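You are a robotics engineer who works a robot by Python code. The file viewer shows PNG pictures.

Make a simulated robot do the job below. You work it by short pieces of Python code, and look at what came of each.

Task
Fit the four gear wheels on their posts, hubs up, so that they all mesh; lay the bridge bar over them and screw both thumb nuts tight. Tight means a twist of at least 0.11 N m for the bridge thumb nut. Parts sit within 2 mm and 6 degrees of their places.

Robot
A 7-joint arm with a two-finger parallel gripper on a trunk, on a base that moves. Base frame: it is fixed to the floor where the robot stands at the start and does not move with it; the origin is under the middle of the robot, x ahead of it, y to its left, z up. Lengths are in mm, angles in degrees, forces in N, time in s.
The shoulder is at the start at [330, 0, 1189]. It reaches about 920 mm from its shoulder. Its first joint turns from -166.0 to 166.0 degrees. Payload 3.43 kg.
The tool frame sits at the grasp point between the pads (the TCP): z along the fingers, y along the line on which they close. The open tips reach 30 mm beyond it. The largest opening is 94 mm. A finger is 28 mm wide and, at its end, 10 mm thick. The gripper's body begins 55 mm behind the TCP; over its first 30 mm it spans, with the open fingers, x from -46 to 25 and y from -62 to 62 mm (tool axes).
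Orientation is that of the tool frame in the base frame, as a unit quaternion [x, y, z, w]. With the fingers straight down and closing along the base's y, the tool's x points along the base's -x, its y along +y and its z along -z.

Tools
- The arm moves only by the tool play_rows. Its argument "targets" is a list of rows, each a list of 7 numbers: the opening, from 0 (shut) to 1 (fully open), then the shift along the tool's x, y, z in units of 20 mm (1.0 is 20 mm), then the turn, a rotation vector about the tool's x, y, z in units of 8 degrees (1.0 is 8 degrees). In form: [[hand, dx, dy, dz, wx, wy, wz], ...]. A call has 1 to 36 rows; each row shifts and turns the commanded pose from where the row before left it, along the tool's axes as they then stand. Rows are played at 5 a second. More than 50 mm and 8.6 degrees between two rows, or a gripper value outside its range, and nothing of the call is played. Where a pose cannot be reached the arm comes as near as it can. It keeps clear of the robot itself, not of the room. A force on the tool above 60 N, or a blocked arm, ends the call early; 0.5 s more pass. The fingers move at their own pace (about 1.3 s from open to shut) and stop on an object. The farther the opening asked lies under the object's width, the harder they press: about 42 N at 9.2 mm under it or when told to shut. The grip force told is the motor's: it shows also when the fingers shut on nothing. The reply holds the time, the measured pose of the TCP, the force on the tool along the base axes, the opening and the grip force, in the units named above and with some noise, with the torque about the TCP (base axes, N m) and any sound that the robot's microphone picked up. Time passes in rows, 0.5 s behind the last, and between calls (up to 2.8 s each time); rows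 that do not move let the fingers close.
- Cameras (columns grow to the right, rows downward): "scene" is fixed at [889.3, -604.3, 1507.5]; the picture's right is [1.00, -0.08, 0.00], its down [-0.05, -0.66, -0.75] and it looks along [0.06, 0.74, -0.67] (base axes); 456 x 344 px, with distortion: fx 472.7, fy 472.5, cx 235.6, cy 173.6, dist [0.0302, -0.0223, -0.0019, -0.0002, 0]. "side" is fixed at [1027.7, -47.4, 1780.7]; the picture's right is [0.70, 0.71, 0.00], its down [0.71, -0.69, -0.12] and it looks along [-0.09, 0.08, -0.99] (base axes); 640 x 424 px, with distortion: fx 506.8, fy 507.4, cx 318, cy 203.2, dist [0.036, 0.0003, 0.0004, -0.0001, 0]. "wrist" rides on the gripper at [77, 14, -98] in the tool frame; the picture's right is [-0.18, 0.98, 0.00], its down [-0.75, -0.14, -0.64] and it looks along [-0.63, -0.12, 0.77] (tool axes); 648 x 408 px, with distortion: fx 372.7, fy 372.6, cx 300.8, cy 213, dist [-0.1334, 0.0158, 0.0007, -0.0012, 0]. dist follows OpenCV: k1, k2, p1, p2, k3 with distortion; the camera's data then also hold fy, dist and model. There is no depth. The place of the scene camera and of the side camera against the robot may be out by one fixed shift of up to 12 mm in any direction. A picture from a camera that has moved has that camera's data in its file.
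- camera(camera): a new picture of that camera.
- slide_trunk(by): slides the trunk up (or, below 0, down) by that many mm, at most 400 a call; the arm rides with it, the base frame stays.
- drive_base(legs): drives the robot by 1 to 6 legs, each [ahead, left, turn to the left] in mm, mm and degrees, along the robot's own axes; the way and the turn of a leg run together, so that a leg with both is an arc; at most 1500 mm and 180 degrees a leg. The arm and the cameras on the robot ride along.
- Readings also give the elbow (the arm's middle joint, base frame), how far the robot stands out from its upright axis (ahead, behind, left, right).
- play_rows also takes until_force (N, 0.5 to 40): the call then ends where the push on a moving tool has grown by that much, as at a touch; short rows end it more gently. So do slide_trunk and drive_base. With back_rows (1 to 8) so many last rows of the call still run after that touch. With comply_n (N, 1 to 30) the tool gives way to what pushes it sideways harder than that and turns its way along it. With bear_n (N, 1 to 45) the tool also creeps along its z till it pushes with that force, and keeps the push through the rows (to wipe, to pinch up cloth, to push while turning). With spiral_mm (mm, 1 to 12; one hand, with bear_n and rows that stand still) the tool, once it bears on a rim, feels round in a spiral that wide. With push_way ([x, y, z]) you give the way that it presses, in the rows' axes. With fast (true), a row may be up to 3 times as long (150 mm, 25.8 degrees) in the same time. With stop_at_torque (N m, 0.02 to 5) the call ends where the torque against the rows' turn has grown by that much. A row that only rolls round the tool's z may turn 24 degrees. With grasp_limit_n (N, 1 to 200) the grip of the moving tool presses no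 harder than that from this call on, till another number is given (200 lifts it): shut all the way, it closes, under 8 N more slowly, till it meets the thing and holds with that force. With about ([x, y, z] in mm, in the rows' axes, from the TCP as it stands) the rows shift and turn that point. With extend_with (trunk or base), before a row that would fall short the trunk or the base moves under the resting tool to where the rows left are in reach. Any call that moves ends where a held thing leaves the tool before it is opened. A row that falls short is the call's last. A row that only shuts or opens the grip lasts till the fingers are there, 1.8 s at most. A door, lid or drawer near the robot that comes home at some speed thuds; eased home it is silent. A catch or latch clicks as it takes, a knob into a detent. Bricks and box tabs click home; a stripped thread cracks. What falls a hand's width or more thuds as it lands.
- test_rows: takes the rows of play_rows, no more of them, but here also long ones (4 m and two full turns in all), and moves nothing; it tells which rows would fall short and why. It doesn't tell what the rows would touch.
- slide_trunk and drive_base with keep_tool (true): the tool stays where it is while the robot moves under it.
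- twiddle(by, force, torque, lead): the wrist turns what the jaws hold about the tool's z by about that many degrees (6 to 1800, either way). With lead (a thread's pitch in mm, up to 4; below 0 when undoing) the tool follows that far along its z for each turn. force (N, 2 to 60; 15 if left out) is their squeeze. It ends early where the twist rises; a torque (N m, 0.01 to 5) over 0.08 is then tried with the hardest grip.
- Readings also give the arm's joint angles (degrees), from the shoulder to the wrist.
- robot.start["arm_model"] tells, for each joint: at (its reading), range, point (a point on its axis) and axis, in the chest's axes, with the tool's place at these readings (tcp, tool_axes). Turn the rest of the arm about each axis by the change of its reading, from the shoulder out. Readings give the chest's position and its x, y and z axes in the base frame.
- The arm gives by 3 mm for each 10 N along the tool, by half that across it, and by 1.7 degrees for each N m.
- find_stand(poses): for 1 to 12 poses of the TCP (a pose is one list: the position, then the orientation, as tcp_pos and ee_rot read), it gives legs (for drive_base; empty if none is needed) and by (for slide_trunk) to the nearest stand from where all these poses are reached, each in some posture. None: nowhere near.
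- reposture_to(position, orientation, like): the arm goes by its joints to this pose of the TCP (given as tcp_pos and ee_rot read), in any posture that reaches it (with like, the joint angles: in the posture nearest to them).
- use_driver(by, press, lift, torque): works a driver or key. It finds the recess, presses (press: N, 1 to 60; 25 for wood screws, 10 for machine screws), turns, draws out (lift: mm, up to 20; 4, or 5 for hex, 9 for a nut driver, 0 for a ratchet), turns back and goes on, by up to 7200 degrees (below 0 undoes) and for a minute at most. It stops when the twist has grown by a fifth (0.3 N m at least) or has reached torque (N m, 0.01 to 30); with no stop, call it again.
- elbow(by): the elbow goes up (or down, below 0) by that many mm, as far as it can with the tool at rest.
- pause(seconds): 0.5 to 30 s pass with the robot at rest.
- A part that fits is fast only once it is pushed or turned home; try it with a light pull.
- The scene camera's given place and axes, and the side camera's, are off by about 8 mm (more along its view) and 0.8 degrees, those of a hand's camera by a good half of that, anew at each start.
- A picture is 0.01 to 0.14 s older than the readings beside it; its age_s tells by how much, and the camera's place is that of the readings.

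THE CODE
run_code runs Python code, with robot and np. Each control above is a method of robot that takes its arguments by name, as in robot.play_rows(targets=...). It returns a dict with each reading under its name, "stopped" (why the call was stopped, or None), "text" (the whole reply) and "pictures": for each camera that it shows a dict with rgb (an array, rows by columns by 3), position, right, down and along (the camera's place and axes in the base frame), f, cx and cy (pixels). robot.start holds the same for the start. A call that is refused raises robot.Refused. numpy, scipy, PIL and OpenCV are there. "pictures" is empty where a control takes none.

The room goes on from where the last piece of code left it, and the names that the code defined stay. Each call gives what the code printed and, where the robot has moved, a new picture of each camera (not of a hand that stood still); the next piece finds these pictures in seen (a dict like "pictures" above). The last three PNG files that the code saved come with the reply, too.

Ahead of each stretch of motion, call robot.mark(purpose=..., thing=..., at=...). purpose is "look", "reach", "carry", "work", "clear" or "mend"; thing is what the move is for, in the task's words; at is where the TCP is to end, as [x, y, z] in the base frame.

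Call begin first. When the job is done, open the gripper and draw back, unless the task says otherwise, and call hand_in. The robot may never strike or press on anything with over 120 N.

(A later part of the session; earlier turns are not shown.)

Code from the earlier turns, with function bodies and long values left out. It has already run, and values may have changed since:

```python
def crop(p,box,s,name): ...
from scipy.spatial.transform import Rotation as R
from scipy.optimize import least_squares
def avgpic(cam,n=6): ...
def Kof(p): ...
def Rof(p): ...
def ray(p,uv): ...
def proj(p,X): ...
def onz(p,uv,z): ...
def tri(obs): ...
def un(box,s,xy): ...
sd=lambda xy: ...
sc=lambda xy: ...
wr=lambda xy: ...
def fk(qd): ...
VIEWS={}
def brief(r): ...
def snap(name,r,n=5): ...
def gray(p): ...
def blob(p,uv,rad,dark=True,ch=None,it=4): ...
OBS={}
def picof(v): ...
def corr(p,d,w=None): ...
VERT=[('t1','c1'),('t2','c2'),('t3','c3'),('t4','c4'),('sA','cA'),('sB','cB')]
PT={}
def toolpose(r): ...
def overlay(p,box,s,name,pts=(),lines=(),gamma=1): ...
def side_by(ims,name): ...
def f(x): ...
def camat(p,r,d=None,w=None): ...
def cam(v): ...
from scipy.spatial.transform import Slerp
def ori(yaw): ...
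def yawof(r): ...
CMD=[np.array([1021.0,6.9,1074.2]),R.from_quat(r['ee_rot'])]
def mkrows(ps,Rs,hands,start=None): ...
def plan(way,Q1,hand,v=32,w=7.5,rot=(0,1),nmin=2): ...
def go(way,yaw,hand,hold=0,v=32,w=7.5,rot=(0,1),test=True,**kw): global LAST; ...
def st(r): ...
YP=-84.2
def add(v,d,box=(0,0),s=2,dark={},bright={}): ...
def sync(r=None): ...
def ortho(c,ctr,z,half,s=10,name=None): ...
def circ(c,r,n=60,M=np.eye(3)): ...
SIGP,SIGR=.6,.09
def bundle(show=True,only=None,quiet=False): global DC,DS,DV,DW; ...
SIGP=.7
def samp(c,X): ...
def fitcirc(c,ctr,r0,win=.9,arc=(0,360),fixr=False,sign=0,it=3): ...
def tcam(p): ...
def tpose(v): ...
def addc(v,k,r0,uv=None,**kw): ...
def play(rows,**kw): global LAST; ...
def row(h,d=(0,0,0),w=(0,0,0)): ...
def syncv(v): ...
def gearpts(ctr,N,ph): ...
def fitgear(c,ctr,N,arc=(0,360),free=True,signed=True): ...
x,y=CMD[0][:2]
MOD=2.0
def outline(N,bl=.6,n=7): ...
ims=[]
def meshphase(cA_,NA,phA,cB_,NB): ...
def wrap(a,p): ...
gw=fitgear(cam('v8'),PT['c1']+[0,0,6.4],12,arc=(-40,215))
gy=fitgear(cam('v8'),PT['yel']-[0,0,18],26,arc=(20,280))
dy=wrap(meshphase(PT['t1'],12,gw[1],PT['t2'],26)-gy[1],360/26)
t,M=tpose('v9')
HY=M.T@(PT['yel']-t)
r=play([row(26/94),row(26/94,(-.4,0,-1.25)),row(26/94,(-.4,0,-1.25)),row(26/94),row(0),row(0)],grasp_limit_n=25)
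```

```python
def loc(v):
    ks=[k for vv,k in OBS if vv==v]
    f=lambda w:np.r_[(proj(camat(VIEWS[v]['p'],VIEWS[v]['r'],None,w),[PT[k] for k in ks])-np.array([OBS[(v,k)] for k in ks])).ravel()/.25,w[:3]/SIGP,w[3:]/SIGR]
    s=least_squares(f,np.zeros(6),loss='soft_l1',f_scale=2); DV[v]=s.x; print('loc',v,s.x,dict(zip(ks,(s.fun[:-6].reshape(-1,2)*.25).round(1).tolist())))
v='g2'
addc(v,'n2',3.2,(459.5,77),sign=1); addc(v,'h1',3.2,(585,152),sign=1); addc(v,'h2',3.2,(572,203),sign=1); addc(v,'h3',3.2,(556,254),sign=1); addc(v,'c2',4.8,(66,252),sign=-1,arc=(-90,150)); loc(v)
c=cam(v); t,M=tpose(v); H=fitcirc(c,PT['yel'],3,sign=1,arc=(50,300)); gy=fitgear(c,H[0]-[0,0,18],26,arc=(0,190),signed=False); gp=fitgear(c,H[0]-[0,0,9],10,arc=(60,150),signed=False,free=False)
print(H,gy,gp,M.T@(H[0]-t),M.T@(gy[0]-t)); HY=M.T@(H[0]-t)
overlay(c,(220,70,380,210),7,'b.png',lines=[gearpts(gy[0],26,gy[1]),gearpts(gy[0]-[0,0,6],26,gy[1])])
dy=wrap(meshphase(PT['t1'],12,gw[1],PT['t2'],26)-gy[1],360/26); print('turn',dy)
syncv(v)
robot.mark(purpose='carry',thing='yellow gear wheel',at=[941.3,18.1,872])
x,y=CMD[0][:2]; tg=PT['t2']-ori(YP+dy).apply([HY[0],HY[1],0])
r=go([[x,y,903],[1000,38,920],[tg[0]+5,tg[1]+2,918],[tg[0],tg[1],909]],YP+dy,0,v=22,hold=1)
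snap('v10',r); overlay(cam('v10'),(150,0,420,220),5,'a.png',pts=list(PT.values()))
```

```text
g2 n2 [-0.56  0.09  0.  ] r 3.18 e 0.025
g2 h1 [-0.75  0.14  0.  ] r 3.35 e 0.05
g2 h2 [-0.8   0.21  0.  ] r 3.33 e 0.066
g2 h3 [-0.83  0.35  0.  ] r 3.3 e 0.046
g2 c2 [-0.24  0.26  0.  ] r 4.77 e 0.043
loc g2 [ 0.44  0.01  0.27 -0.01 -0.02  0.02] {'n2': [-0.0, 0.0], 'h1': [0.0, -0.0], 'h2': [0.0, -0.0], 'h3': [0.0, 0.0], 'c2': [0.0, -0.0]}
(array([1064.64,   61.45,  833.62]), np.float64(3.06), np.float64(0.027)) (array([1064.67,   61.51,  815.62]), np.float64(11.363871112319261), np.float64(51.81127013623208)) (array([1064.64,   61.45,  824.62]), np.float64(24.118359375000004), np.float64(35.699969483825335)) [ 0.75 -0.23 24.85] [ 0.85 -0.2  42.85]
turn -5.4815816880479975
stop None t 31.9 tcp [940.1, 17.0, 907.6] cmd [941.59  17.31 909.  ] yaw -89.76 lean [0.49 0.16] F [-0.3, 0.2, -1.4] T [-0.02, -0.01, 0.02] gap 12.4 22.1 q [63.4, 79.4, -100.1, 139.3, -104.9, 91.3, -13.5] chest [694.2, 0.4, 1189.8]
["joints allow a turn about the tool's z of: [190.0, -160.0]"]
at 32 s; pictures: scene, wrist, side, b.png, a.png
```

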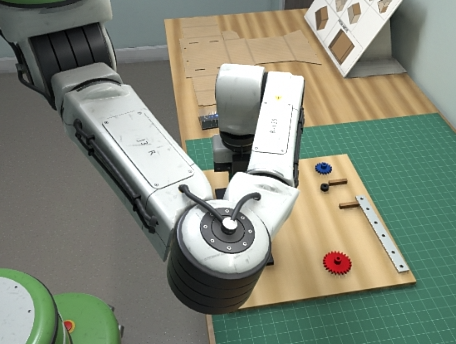

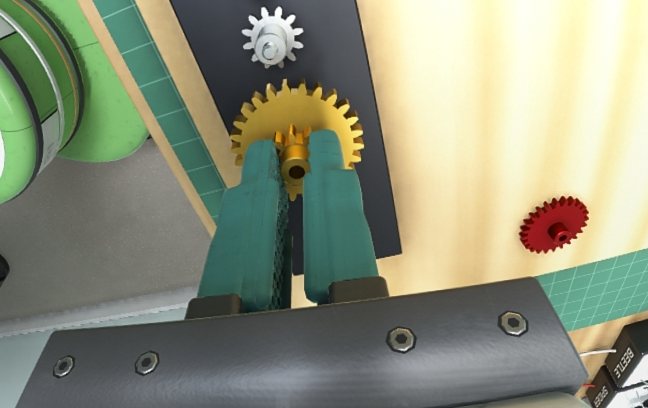

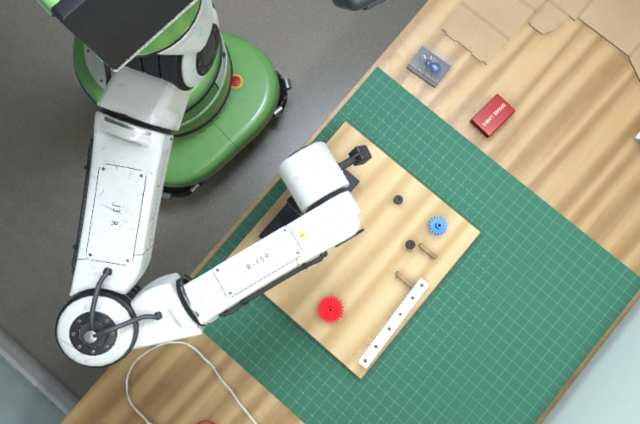

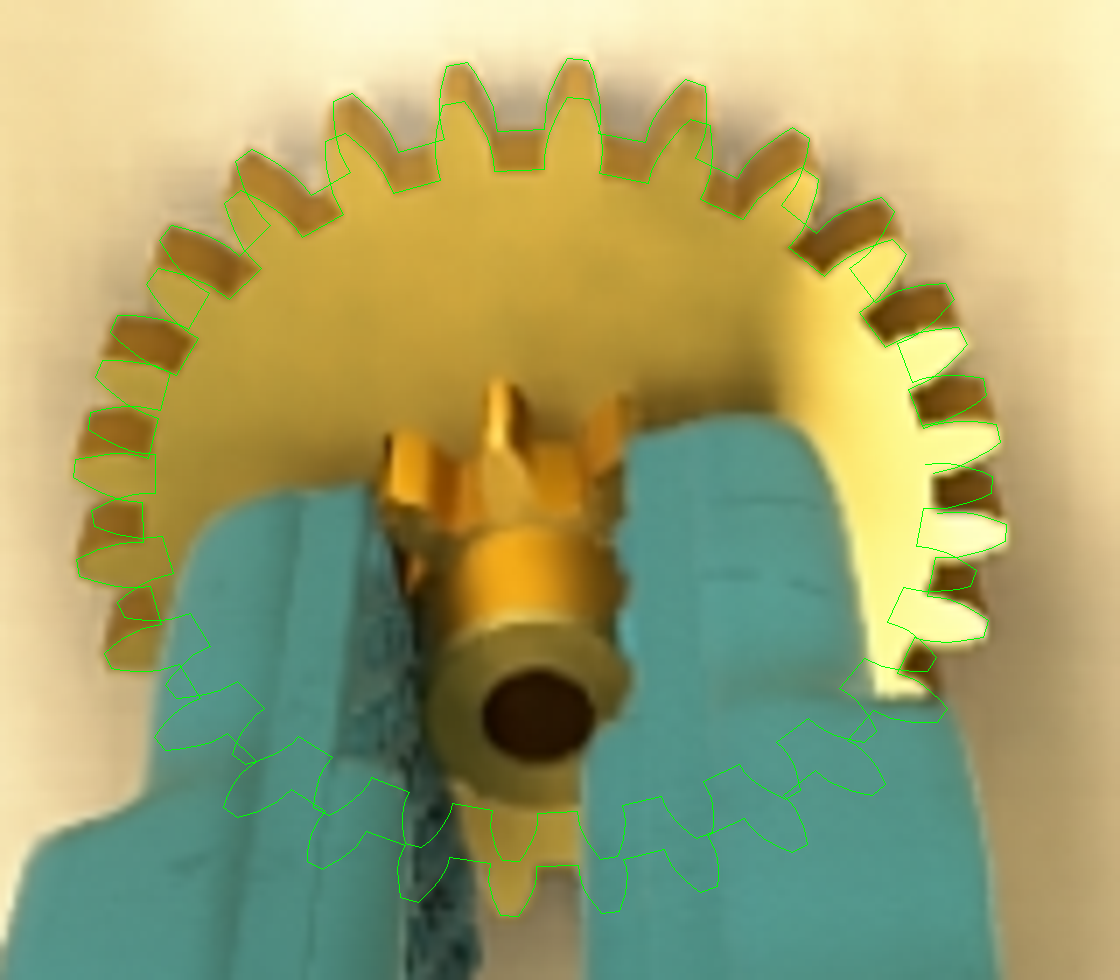

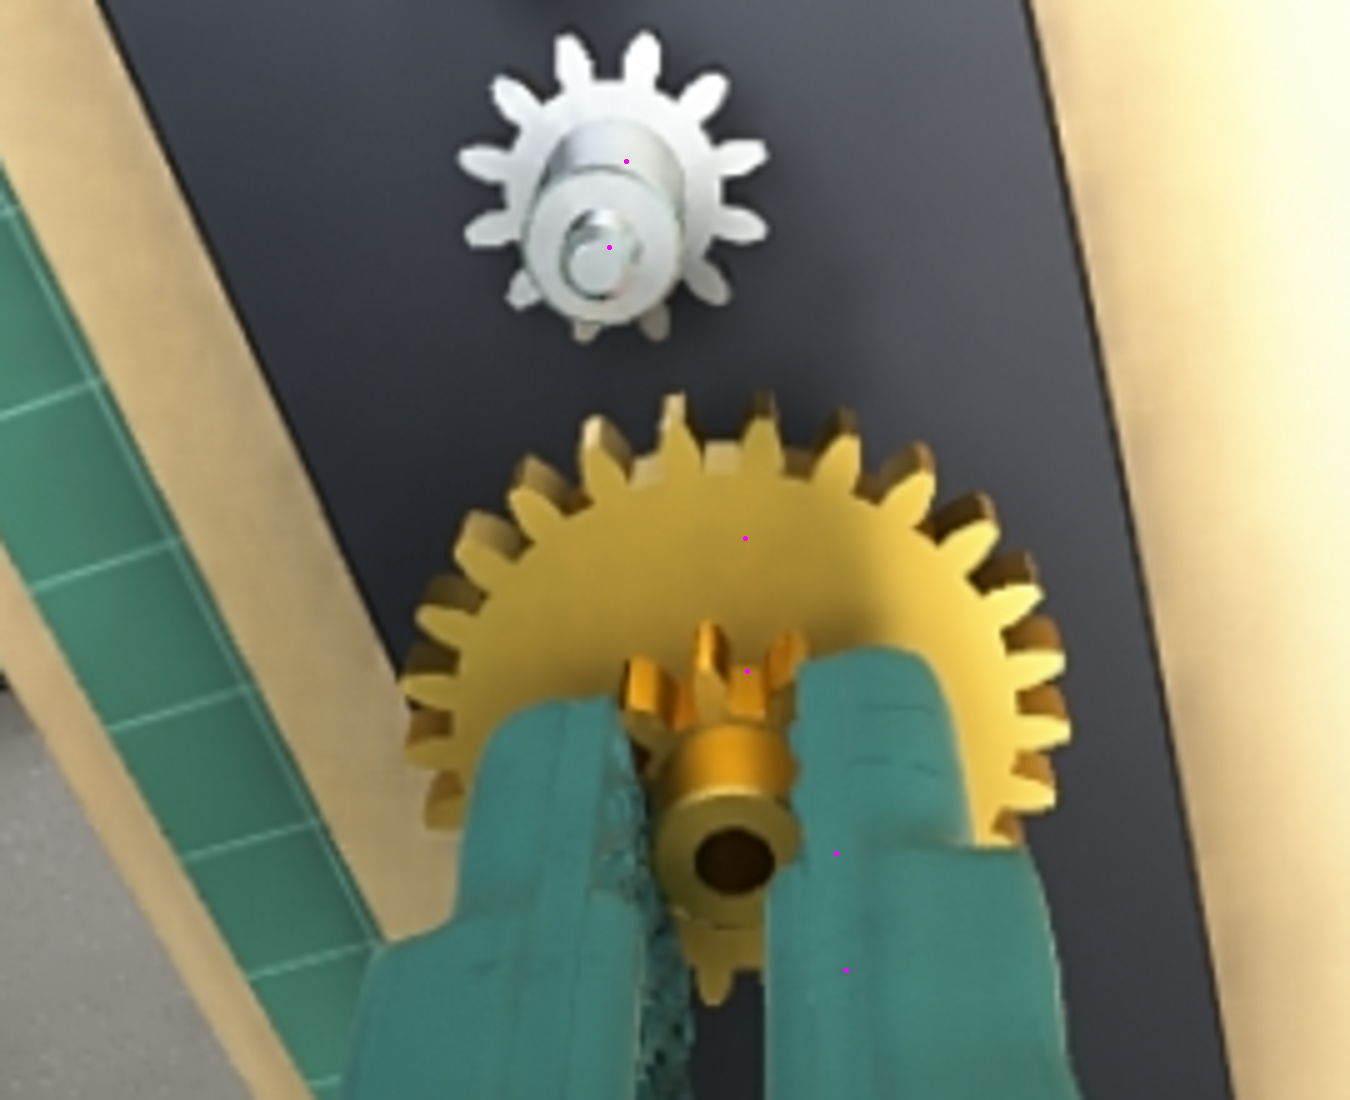

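```python
v='v10'; c=cam(v)
PT['w1']=PT['c1']+[0,0,6.2]; VERT.append(('t1','w1'))
g=fitgear(c,onz(c,un((150,0),5,(614,188)),PT['w1'][2]),12,arc=(-70,230)); OBS[(v,'w1')]=tuple(proj(c,g[0])[0]); OBS[('v8','w1')]=tuple(proj(cam('v8'),gw[0])[0])
addc(v,'red',3,(563,237),sign=1); add(v,{'p3':(400,253.3)},s=1); add(v,{'t1':(599,261)},(150,0),5); loc(v)
c=cam(v); t,M=tpose(v)
gw=fitgear(c,PT['w1'],12,arc=(-70,230)); H=fitcirc(c,t+M@HY,3,sign=1,arc=(50,300)); gy=fitgear(c,t+M@(HY+[0,0,18]),26,arc=(-5,185))
print(gw,H,gy,M.T@(H[0]-t),M.T@(gy[0]-t),'post',PT['t2'],'tool',t,np.degrees(M[:2,2]))
print('turn',wrap(meshphase(PT['t1'],12,gw[1],PT['t2'],26)-gy[1],360/26))
side_by([overlay(c,(380,235,420,275),10,None,pts=list(PT.values())),overlay(c,(540,215,590,260),10,None,pts=list(PT.values())),overlay(c,(240,5,310,75),7,None,pts=list(PT.values()),lines=[gearpts(gw[0],12,gw[1])])],'a.png')
```

```text
v10 red [-0.28 -0.3   0.  ] r 2.94 e 0.053
p3 [400.  253.3] shift [0. 0.] pred err [-2.97  0.71]
t1 [269.4  51.8] shift [0. 0.] pred err [-2.03  2.6 ]
loc v10 [ 0.96  0.9   0.07 -0.   -0.02 -0.13] {'w1': [0.1, -0.6], 'red': [-0.7, 0.2], 'p3': [1.9, 0.1], 't1': [-0.1, 0.2]}
(array([937.51,  55.93, 829.64]), np.float64(4.866901330359445), np.float64(231.11989314727245)) (array([941.03,  18.74, 882.82]), np.float64(3.03), np.float64(0.029)) (array([941.16,  18.87, 864.82]), np.float64(5.39944271922125), np.float64(129.678000281416)) [ 0.78 -0.25 24.85] [ 0.85 -0.28 42.85] post [941.35  18.06 852.78] tool [941.06  17.9  907.67] [0.51 0.16]
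turn 0.5297512536015088
at 32 s; pictures: a.png
```

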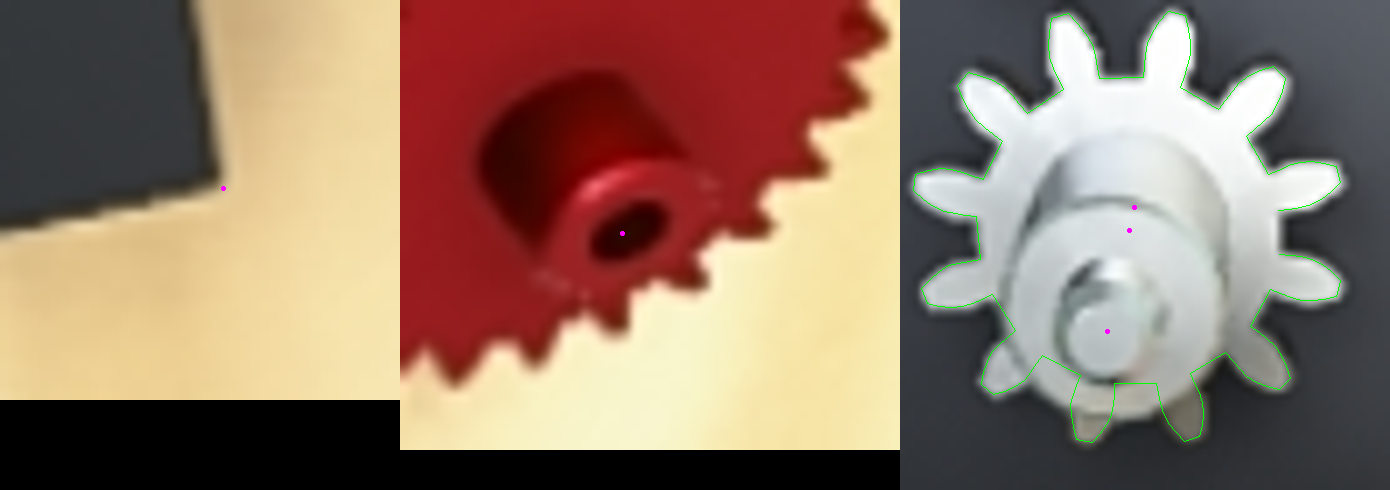

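```python
OBS[(v,'p3')]=(401.7,253.3); OBS[(v,'t1')]=(269.6,51.0); loc(v)
def insert(v,bot_tool,post,dyaw,steps,ncorr=3,hand=0,level=1.0,**kw):
    t,M=tpose(v); syncv(v); Q0=R.from_matrix(M)
    yaw=np.degrees(np.arctan2(-M[0,1],M[1,1])); Qa=R.from_euler('z',dyaw,degrees=True)*Q0
    Q1=Slerp([0,1],R.concatenate([Qa,ori(yaw+dyaw)]))([level])[0]
    xy=(np.array(post)-Q1.apply(bot_tool))[:2]; print('shift',xy-t[:2])
    sl=Slerp([0,1],R.concatenate([Q0,Q1])); ps=[];Rs=[];z=t[2]
    for i,s in enumerate(steps):
        a=min(1,(i+1)/ncorr); z-=s; ps.append([*(t[:2]+(xy-t[:2])*a),z]); Rs.append(sl([a])[0])
    return play(mkrows(ps,Rs,[hand]*len(ps)),**kw)
r=insert(v,[.85,-.28,48.85],PT['t2'],.5,[1,1,1,1.5,1.5,2,3,4,4,4,3,2,1.5,1.5,1.5,1.5,1,1,1,1],level=.7,until_force=4)
snap('v11',r); overlay(cam('v11'),(150,0,420,220),5,'a.png',pts=list(PT.values()))
```

```text
loc v10 [ 0.83  0.6  -0.09  0.02 -0.03 -0.12] {'w1': [0.2, -1.2], 'red': [-0.4, 0.1], 'p3': [0.4, 0.1], 't1': [-0.2, 0.3]}
shift [ 0.58 -0.44]
planned [941.51  17.16 869.51]
stop stopped in row 13: the force on the tool changed by as much as was asked; the commanded pose now lies on the row's line, as far along as the tool got t 35.1 tcp [940.7, 17.0, 881.2] cmd [940.7  17.  881.2] yaw -89.35 lean [-0.41  0.24] F [-1.2, -0.2, -1.2] T [0.0, 0.05, 0.01] gap 12.4 22.5 q [64.0, 77.8, -104.5, 137.4, -108.4, 89.3, -15.8] chest [694.2, 0.4, 1189.8]
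["joints allow a turn about the tool's z of: [200.0, -170.0]", "stopped in row 13: the force on the tool changed by as much as was asked; the commanded pose now lies on the row's line, as far along as the tool got"]
at 35 s; pictures: scene, wrist, side, a.png
```

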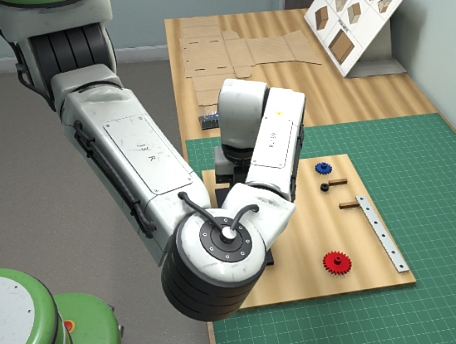

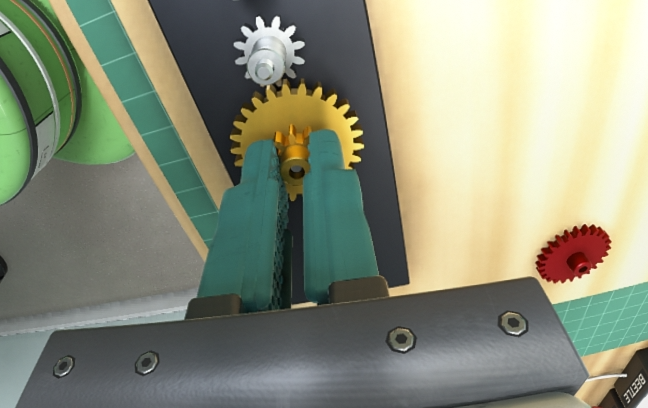

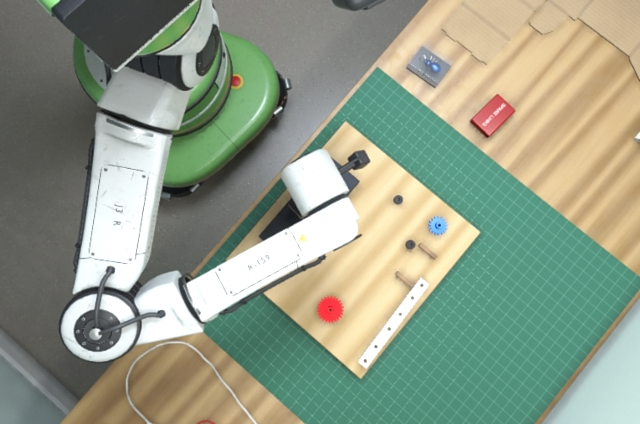

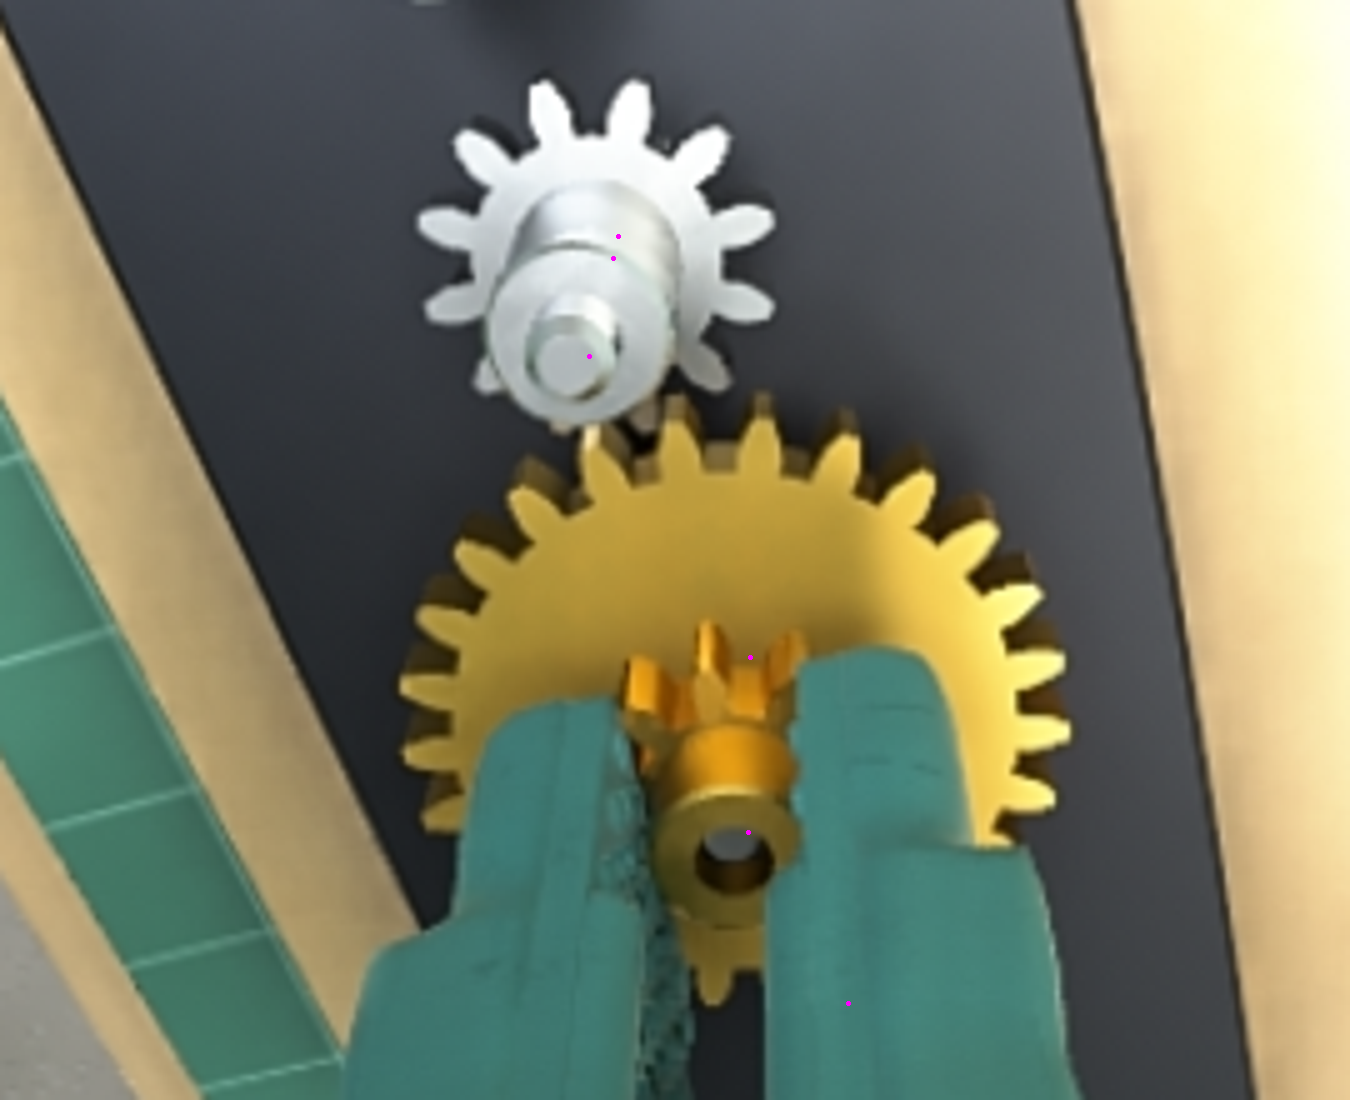

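```python
v='v11'; c=cam(v)
g=fitgear(c,onz(c,un((150,0),5,(596,262)),PT['w1'][2]),12,arc=(-70,220)); OBS[(v,'w1')]=tuple(proj(c,g[0])[0])
addc(v,'red',3,(584,269),sign=1); add(v,{'p3':(409.7,283.7)},s=1); add(v,{'t1':(569,357)},(150,0),5); loc(v)
c=cam(v); t,M=tpose(v)
gw=fitgear(c,PT['w1'],12,arc=(-70,220)); H=fitcirc(c,t+M@HY,3,sign=1,arc=(150,330)); gy=fitgear(c,t+M@(HY+[0,0,18]),26,arc=(-5,185))
print(gw,H,gy,M.T@(H[0]-t),M.T@(gy[0]-t),'post',PT['t2'],'tool',t,np.degrees(M[:2,2]))
print('turn',wrap(meshphase(gw[0],12,gw[1],gy[0],26)-gy[1],360/26))
```

```text
v11 red [-0.67  0.1   0.  ] r 2.95 e 0.053
p3 [409.7 283.7] shift [0. 0.] pred err [-1.55  0.19]
t1 [263.4  71. ] shift [0. 0.] pred err [-4.05  0.2 ]
loc v11 [ 1.24 -0.12 -0.11  0.04  0.01 -0.11] {'w1': [0.0, -0.6], 'red': [-0.1, 0.0], 'p3': [0.1, 0.1], 't1': [0.1, 0.3]}
(array([937.56,  55.94, 829.64]), np.float64(4.78565641584455), np.float64(252.17255490706444)) (array([941.5 ,  17.72, 856.24]), np.float64(3.02), np.float64(0.024)) (array([941.41,  17.94, 838.24]), np.float64(6.175529268958548), np.float64(169.87162927937464)) [ 0.73 -0.26 24.85] [ 0.85 -0.21 42.85] post [941.35  18.06 852.78] tool [941.94  16.88 881.09] [-0.42  0.28]
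turn 0.07796122551402451
at 35 s; pictures: none, as the robot has not moved
```

```python
syncv('v11')
r=play([row(0,(0,-.1,1))]*2+[row(0,(0,0,1.25))]*4+[row(0,(0,0,1))]*4,until_force=7)
snap('v12',r); overlay(cam('v12'),(150,0,420,220),5,'a.png')
```

```text
stop None t 37.3 tcp [941.5, 18.2, 872.7] cmd [941.66  16.93 870.09] yaw -89.19 lean [-0.24 -0.08] F [-3.8, 2.7, 3.6] T [0.05, 0.1, 0.04] gap 12.4 22.0 q [64.0, 77.3, -105.9, 137.0, -110.1, 88.8, -15.8] chest [694.0, 0.5, 1190.0]
["joints allow a turn about the tool's z of: [200.0, -170.0]"]
at 37 s; pictures: scene, wrist, side, a.png
```

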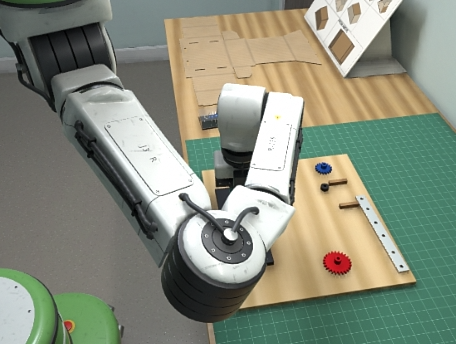

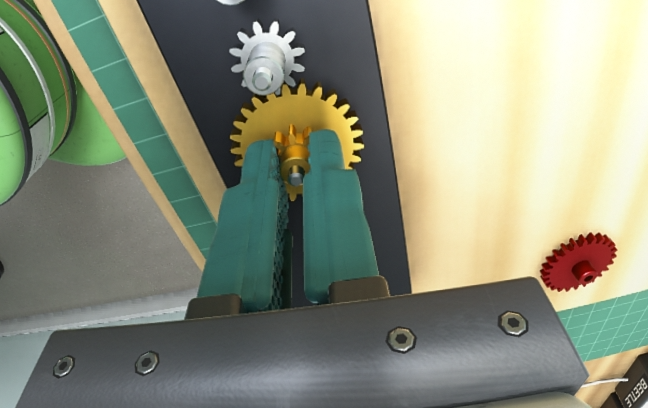

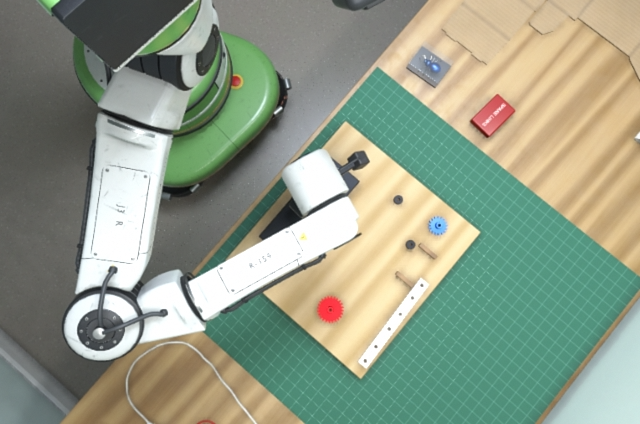

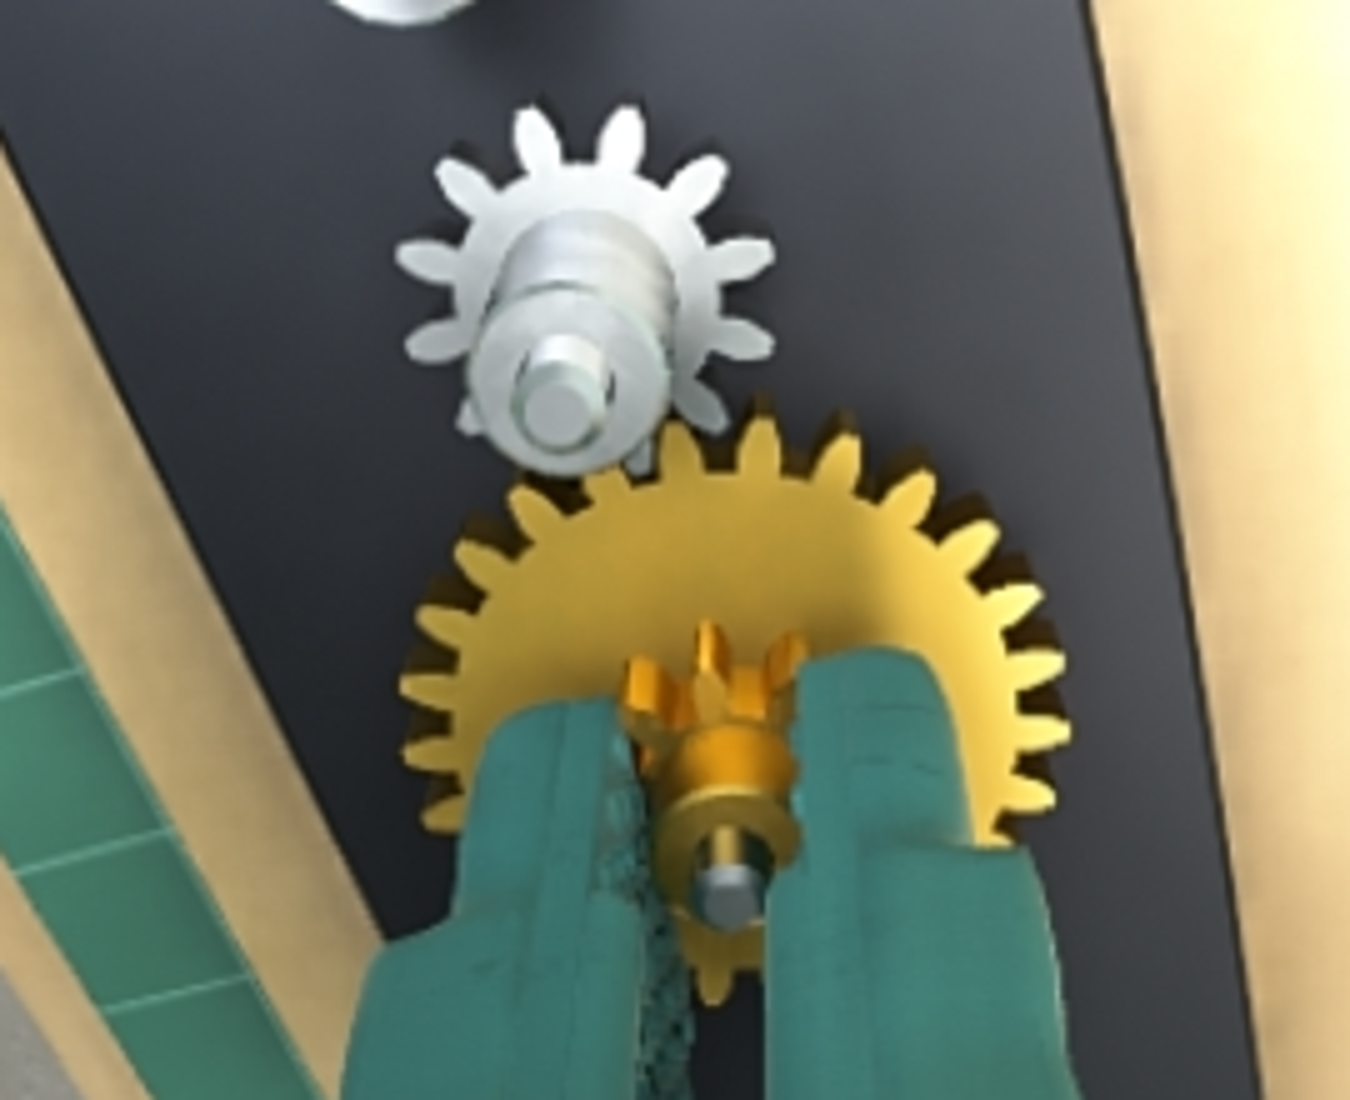

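```python
robot.mark(purpose='clear',thing='yellow gear wheel',at=[941.5,17.3,873])
r=play([row(26/94,(0,0,-2.5)),row(26/94)])
snap('v13',r); v='v13'; c=cam(v)
g=fitgear(c,PT['w1'],12,arc=(-40,220)); OBS[(v,'w1')]=tuple(proj(c,g[0])[0]); addc(v,'red',3,sign=1,win=1.5); addc(v,'t3',3,sign=-1,win=1.5); loc(v)
overlay(cam(v),(190,0,400,300),4,'a.png',pts=list(PT.values()))
X=PT['red']; print(X)
robot.mark(purpose='reach',thing='red gear wheel',at=[X[0],X[1],848])
x,y=CMD[0][:2]
r=go([[x,y,890],[x,y,915],[X[0],X[1],905],[X[0],X[1],870],[X[0],X[1],848]],YP,26/94,v=25)
snap('v14',r); t,M=toolpose(r)
overlay(cam('v14'),(190,60,410,230),5,'b.png',pts=[PT['red']],lines=[[t+M@[0,0,10],t+M@[0,0,40]]],gamma=.7)
```

```text
stop None t 38.3 tcp [942.1, 16.8, 874.4] cmd [941.68  16.92 872.59] yaw -89.19 lean [-0.24 -0.08] F [0.2, -0.1, 0.7] T [-0.02, 0.02, 0.01] gap 26.6 0.0 q [64.1, 77.5, -105.7, 136.9, -109.8, 88.7, -16.1] chest [694.2, 0.3, 1189.8]
["joints allow a turn about the tool's z of: [200.0, -170.0]"]
v13 red [ 1.28 -1.01  0.  ] r 2.94 e 0.062
v13 t3 [-1.38 -0.12  0.  ] r 3.13 e 0.045
loc v13 [ 1.25 -0.61 -0.85  0.05  0.18 -0.2 ] {'w1': [-0.1, -0.2], 'red': [-0.5, 0.0], 't3': [0.5, 0.2]}
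[1108.3  -105.49  825.13]
stop None t 41.5 tcp [1109.9, -107.2, 850.4] cmd [1108.3  -105.49  848.  ] yaw -84.25 lean [ 0.17 -0.15] F [-0.8, 0.4, -0.7] T [-0.02, 0.0, 0.0] gap 26.6 0.0 q [67.7, 79.6, -101.5, 102.7, -103.1, 81.3, -58.7] chest [694.2, 0.4, 1189.3]
["joints allow a turn about the tool's z of: [250.0, -110.0]"]
at 41 s; pictures: scene, wrist, side, a.png, b.png
```

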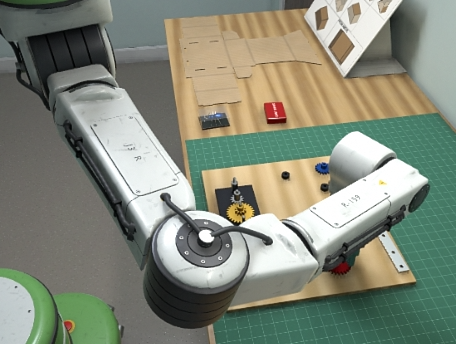

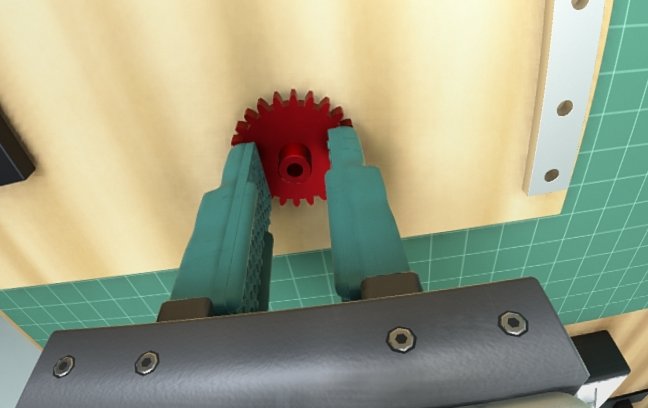

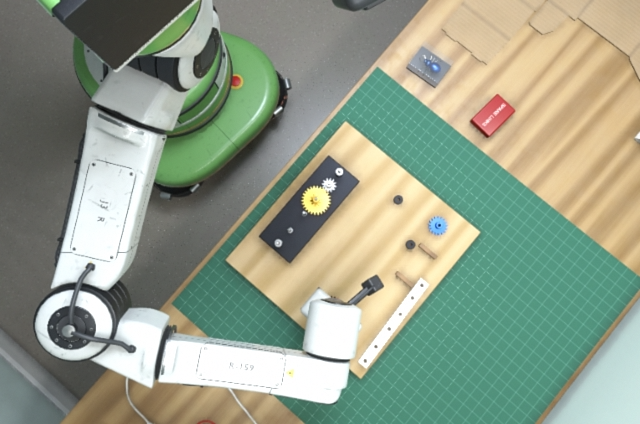

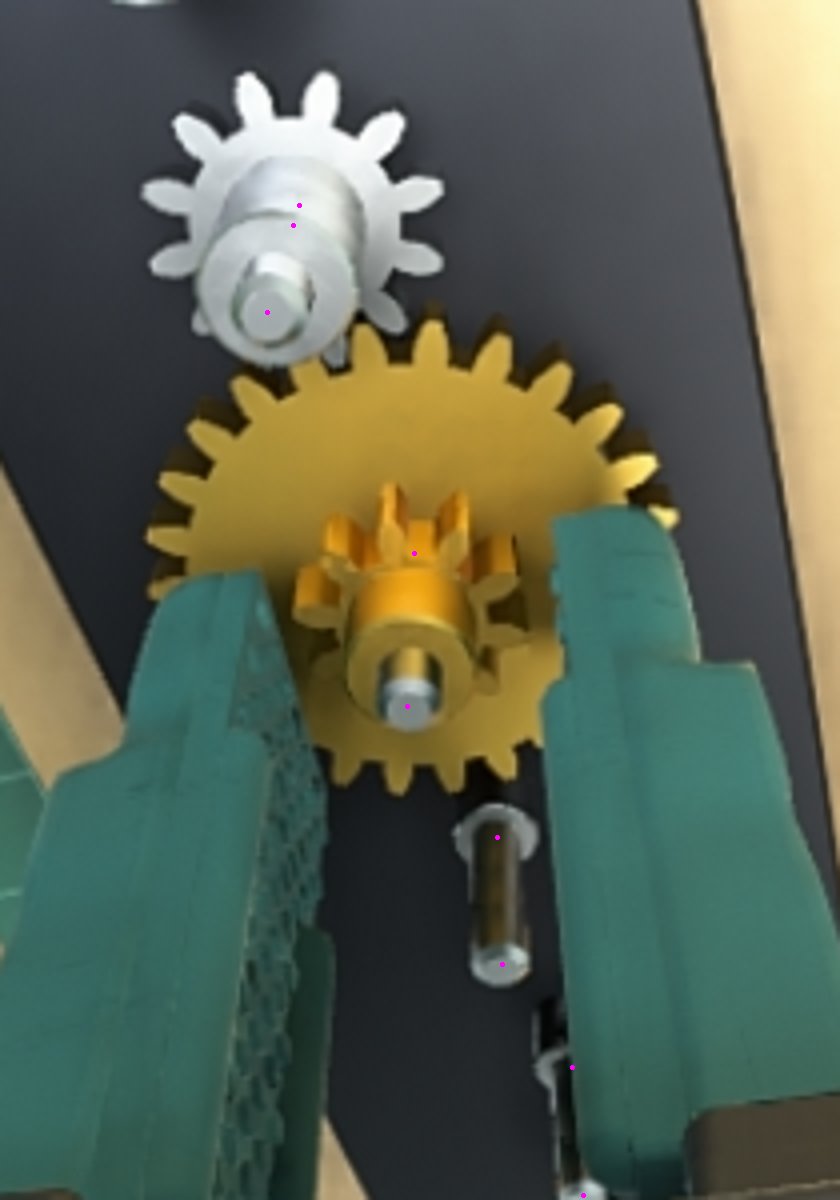

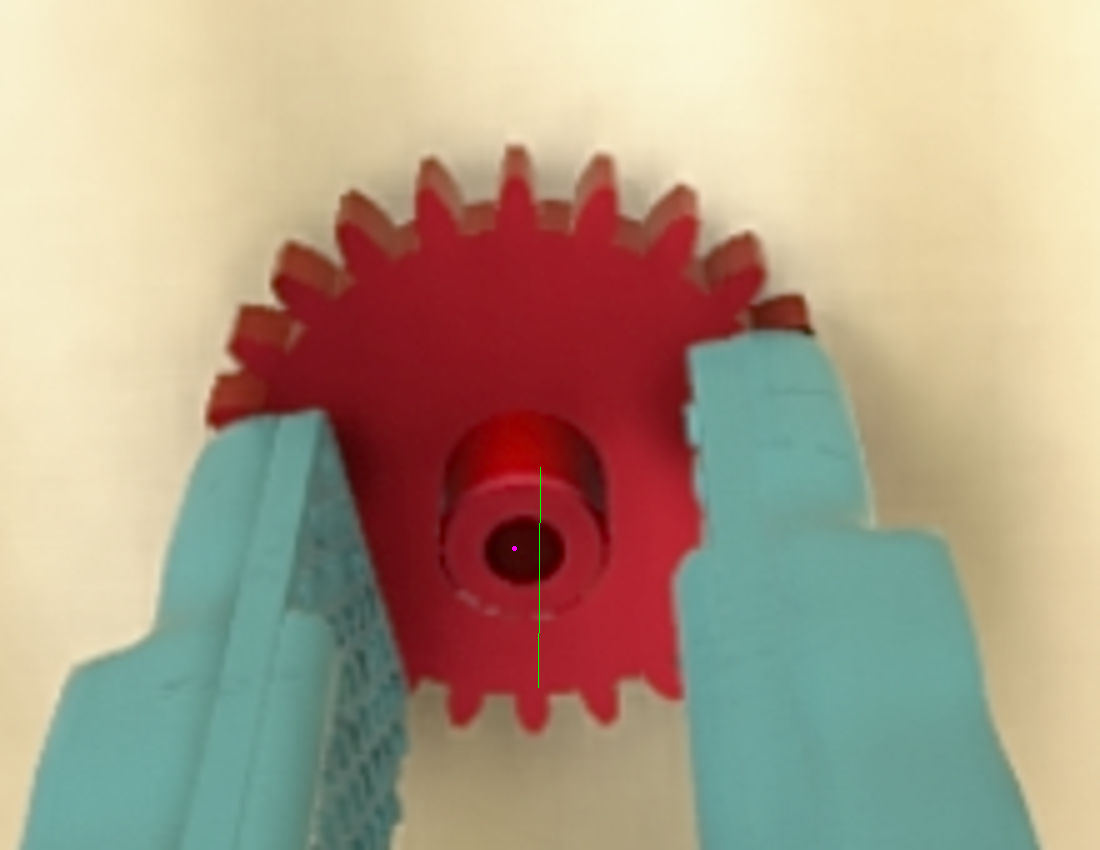

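```python
v='v14'
addc(v,'red',3,(294.5,169.5),sign=1); addc(v,'h5',3.3,(564.5,107.5),sign=1); addc(v,'h6',3.3,(552,175),sign=1); add(v,{'b3':(560,213.5)},s=1)
addc('v13','c3',4.8,sign=-1,arc=(-30,210)); addc('v13','t2',3,sign=-1,arc=(170,370))
for k in [('v10','w1'),('v11','w1'),('v9','t2')]: OBS.pop(k)
loc(v)
bundle(only=['b1','t1','t2','t3','t4','red','blue','c1','c3','cA','h1','h6','n2','w1'],quiet=True)
t,M=tpose(v); syncv(v); d=M.T@(PT['red']-t); print(d)
dd=d-[0,0,22.5]
r=play([row(26/94,dd/2)]*2+[row(26/94),row(0),row(0)],grasp_limit_n=25)
snap('g3',r)
v='g3'; addc(v,'h5',3.3,sign=1,win=2); addc(v,'h6',3.3,sign=1,win=2); loc(v); addc(v,'h5',3.3,sign=1); addc(v,'h6',3.3,sign=1); loc(v)
c=cam(v); t,M=tpose(v); H=fitcirc(c,PT['red'],3,sign=1,arc=(50,300)); gr=fitgear(c,H[0]-[0,0,10],24,arc=(10,180),signed=False)
print(H,gr,M.T@(H[0]-t),M.T@(gr[0]-t)); HR=M.T@(H[0]-t)
overlay(c,(220,70,380,210),7,'b.png',lines=[gearpts(gr[0],24,gr[1]),gearpts(gr[0]-[0,0,6],24,gr[1])],gamma=.7)
c=cam('v13'); gp=fitgear(c,PT['c2']+[0,0,15.2],10,arc=(-30,220),signed=False,free=False); gy=fitgear(c,PT['c2']+[0,0,6.2],26,arc=(10,180)); print(gp,gy)
overlay(c,(250,100,340,200),9,'a.png',lines=[gearpts(gp[0],10,gp[1])])
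```

```text
v14 red [ 0.67 -0.27  0.  ] r 3.06 e 0.023
v14 h5 [0.2  0.12 0.  ] r 3.4 e 0.044
v14 h6 [0.3  0.09 0.  ] r 3.37 e 0.042
b3 [560.  213.5] shift [0. 0.] pred err [ 1.07 -0.48]
v13 c3 [-0.21  0.12  0.  ] r 4.88 e 0.079
v13 t2 [-0.07 -0.79  0.  ] r 2.01 e 0.053
loc v14 [-0.64  0.39  0.3   0.02 -0.04 -0.14] {'red': [-0.1, -0.1], 'h5': [0.1, 0.2], 'h6': [0.1, -0.1], 'b3': [-0.2, 0.0]}
v13 rms 0.44 [('t2', array([-0.1, -1.2]))] [ 0.79 -0.8  -1.25 -0.03  0.09 -0.09]
v14 rms 0.08 [] [-0.66  0.3   0.26  0.01 -0.04 -0.09]
DW [ 1.22 -2.68  3.56  0.48 -0.13  0.13] [0.3  0.31 0.6  0.05 0.07 0.08] [ 76.74  15.47 -93.35]
b1 [866.45 171.13 809.16] [0.65 0.71 0.69]
blue [1137.58  153.95  826.07] [0.65 0.66 1.13]
c1 [937.35  56.25 823.53] [0.32 0.35 0.63]
c3 [944.6  -15.71 831.6 ] [0.29 0.35 0.62]
cA [934.35  85.74 847.97] [0.34 0.37 0.64]
h1 [1196.03   51.02  815.3 ] [0.5  0.53 0.68]
h6 [1220.84 -123.42  815.32] [0.54 0.62 0.68]
n2 [1126.5    89.7   820.66] [0.44 0.46 0.71]
red [1108.36 -105.37  825.37] [0.39 0.48 0.66]
t1 [937.35  56.25 852.98] [0.31 0.35 0.61]
t2 [941.1   18.08 853.07] [0.3  0.35 0.61]
t3 [944.62 -15.71 852.93] [0.29 0.35 0.61]
t4 [948.68 -56.67 852.96] [0.31 0.36 0.61]
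w1 [937.34  56.25 830.36] [0.32 0.35 0.67]
[ 1.69 -0.81 25.28]
stop None t 43.3 tcp [1108.1, -104.5, 848.6] cmd [1108.27 -105.31  847.87] yaw -83.84 lean [ 0.01 -0.16] F [-0.8, -0.4, 1.9] T [0.05, 0.05, 0.0] gap 11.8 23.3 q [67.6, 79.4, -101.8, 102.7, -103.1, 81.1, -59.1] chest [694.2, 0.4, 1189.3]
['mean force: [-0.18, -0.15, 1.07]', "joints allow a turn about the tool's z of: [250.0, -110.0]"]
g3 h5 [-0.12  0.61  0.  ] r 3.41 e 0.053
g3 h6 [-0.11  0.4   0.  ] r 3.35 e 0.065
loc g3 [ 0.25 -0.62 -0.16  0.    0.   -0.  ] {'h5': [-0.1, 0.2], 'h6': [0.1, -0.2]}
g3 h5 [0.   0.07 0.  ] r 3.41 e 0.061
g3 h6 [-0.   -0.09  0.  ] r 3.35 e 0.075
loc g3 [ 0.25 -0.62 -0.16  0.    0.   -0.  ] {'h5': [-0.1, 0.2], 'h6': [0.1, -0.2]}
(array([1108.19, -105.78,  825.37]), np.float64(3.15), np.float64(0.027)) (array([1108.01, -105.53,  815.37]), np.float64(9.043643030672886), np.float64(35.989739131000576)) [-0.58 -0.22 23.08] [-0.28 -0.37 33.07]
(array([941.1 ,  18.09, 838.74]), np.float64(18.71640625), np.float64(30.964905767231606)) (array([941.12,  18.28, 829.74]), np.float64(6.2103643115437634), np.float64(151.00768990480012))
at 43 s; pictures: scene, wrist, side, b.png, a.png
```

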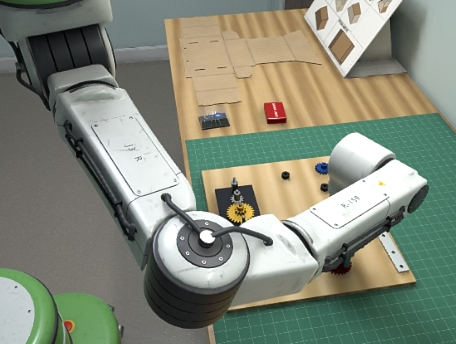

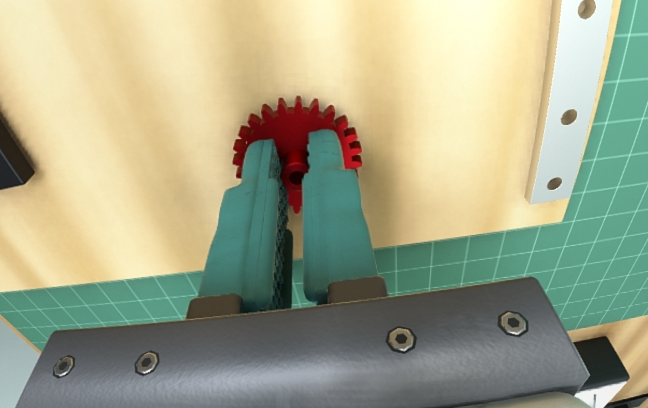

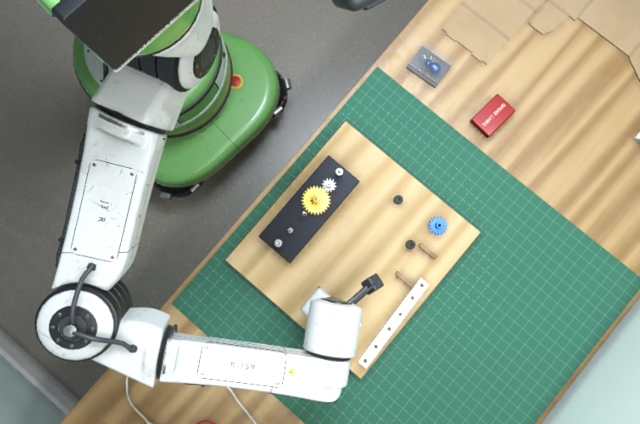

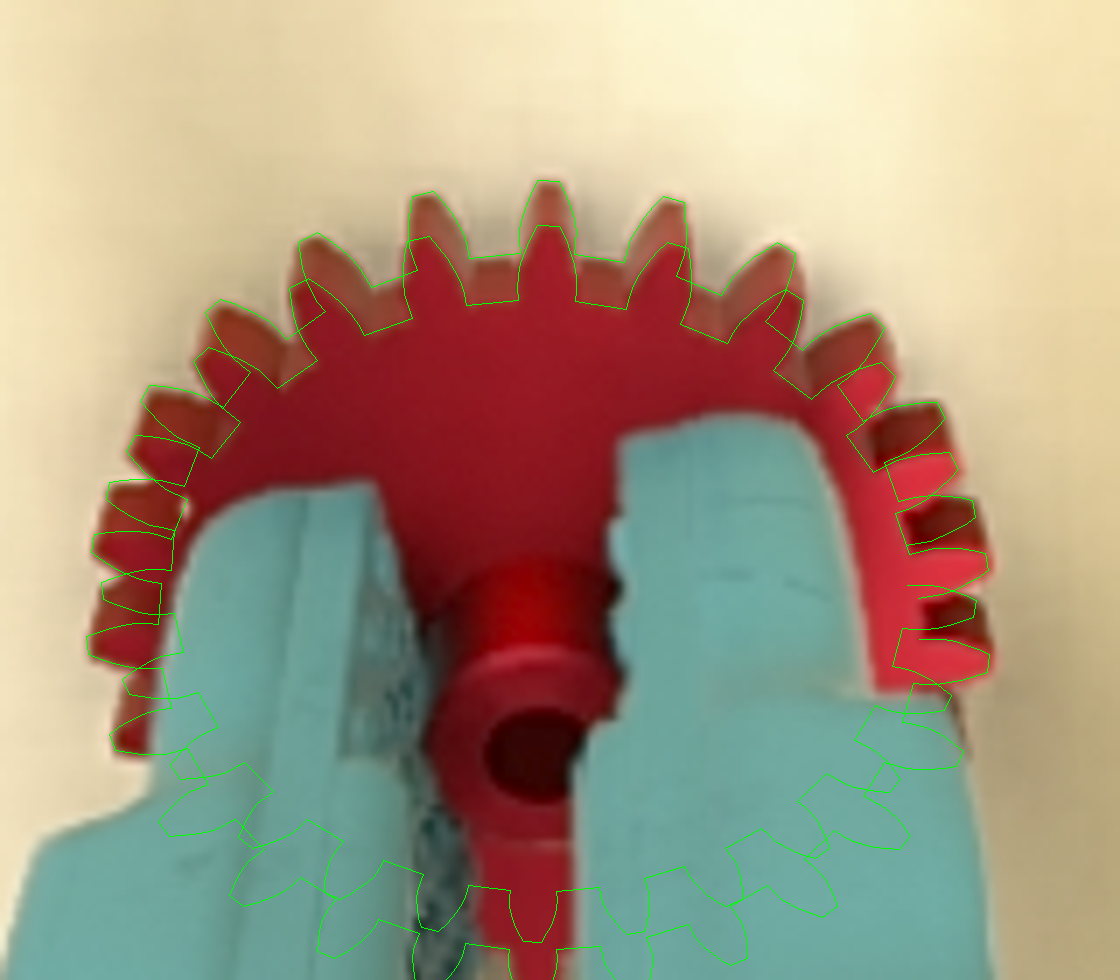

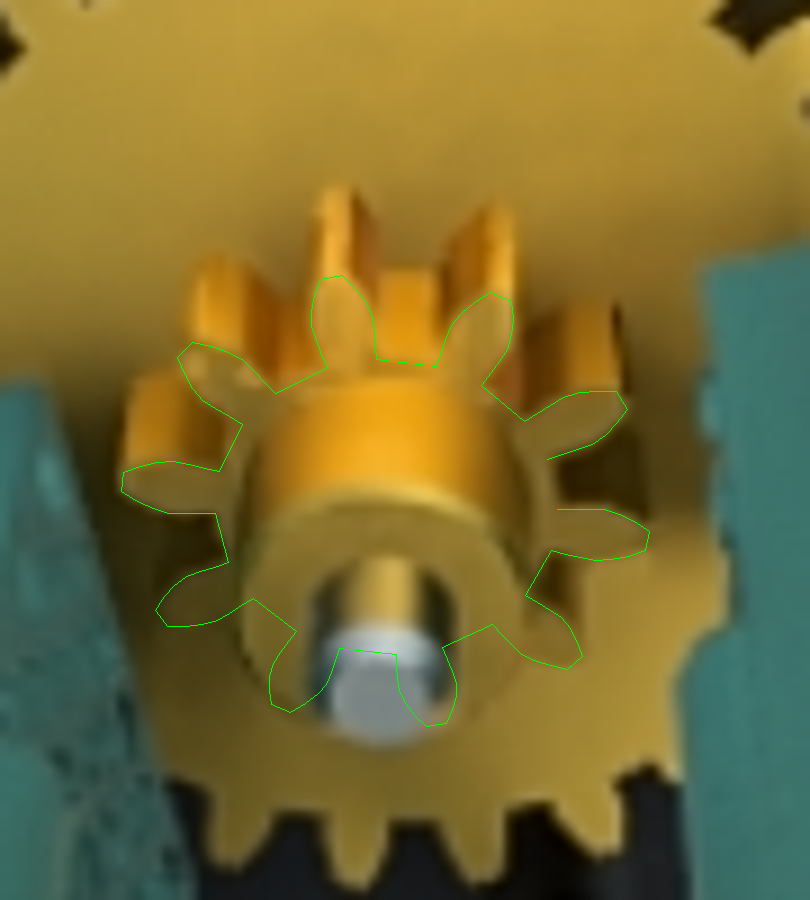

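```python
OBS.pop(('v13','t2'))
PT['y2']=PT['c2']+[0,0,6.2]; VERT.append(('t2','y2')); OBS[('v13','y2')]=tuple(proj(cam('v13'),gy[0])[0])
def vyaw(v): M=tpose(v)[1]; return np.degrees(np.arctan2(-M[0,1],M[1,1]))
dy=wrap(meshphase(PT['t2'],10,gp[1],PT['t3'],24)-gr[1],15); yw=vyaw('g3')+dy; print('turn',dy,yw)
syncv('g3'); HR=np.array([-.45,-.28,23.1])
tg=PT['t3']-ori(yw).apply([HR[0],HR[1],0])
robot.mark(purpose='carry',thing='red gear wheel',at=[tg[0],tg[1],871])
x,y=CMD[0][:2]
r=go([[x,y,893],[1010,-52,912],[tg[0]+3,tg[1]-2,910],[tg[0],tg[1],900]],yw,0,v=25,hold=1)
snap('v15',r); overlay(cam('v15'),(150,0,420,220),5,'a.png',pts=list(PT.values()))
```

```text
turn 6.576802496634119 -77.26469719873124
stop None t 45.9 tcp [944.0, -11.7, 897.3] cmd [944.8  -15.21 900.  ] yaw -77.82 lean [ 0.36 -0.29] F [0.6, 0.3, -0.5] T [0.0, 0.02, -0.01] gap 11.8 23.4 q [69.1, 81.9, -103.2, 138.3, -105.6, 87.6, -31.8] chest [694.2, 0.4, 1189.6]
["joints allow a turn about the tool's z of: [210.0, -150.0]"]
at 46 s; pictures: scene, wrist, side, a.png
```

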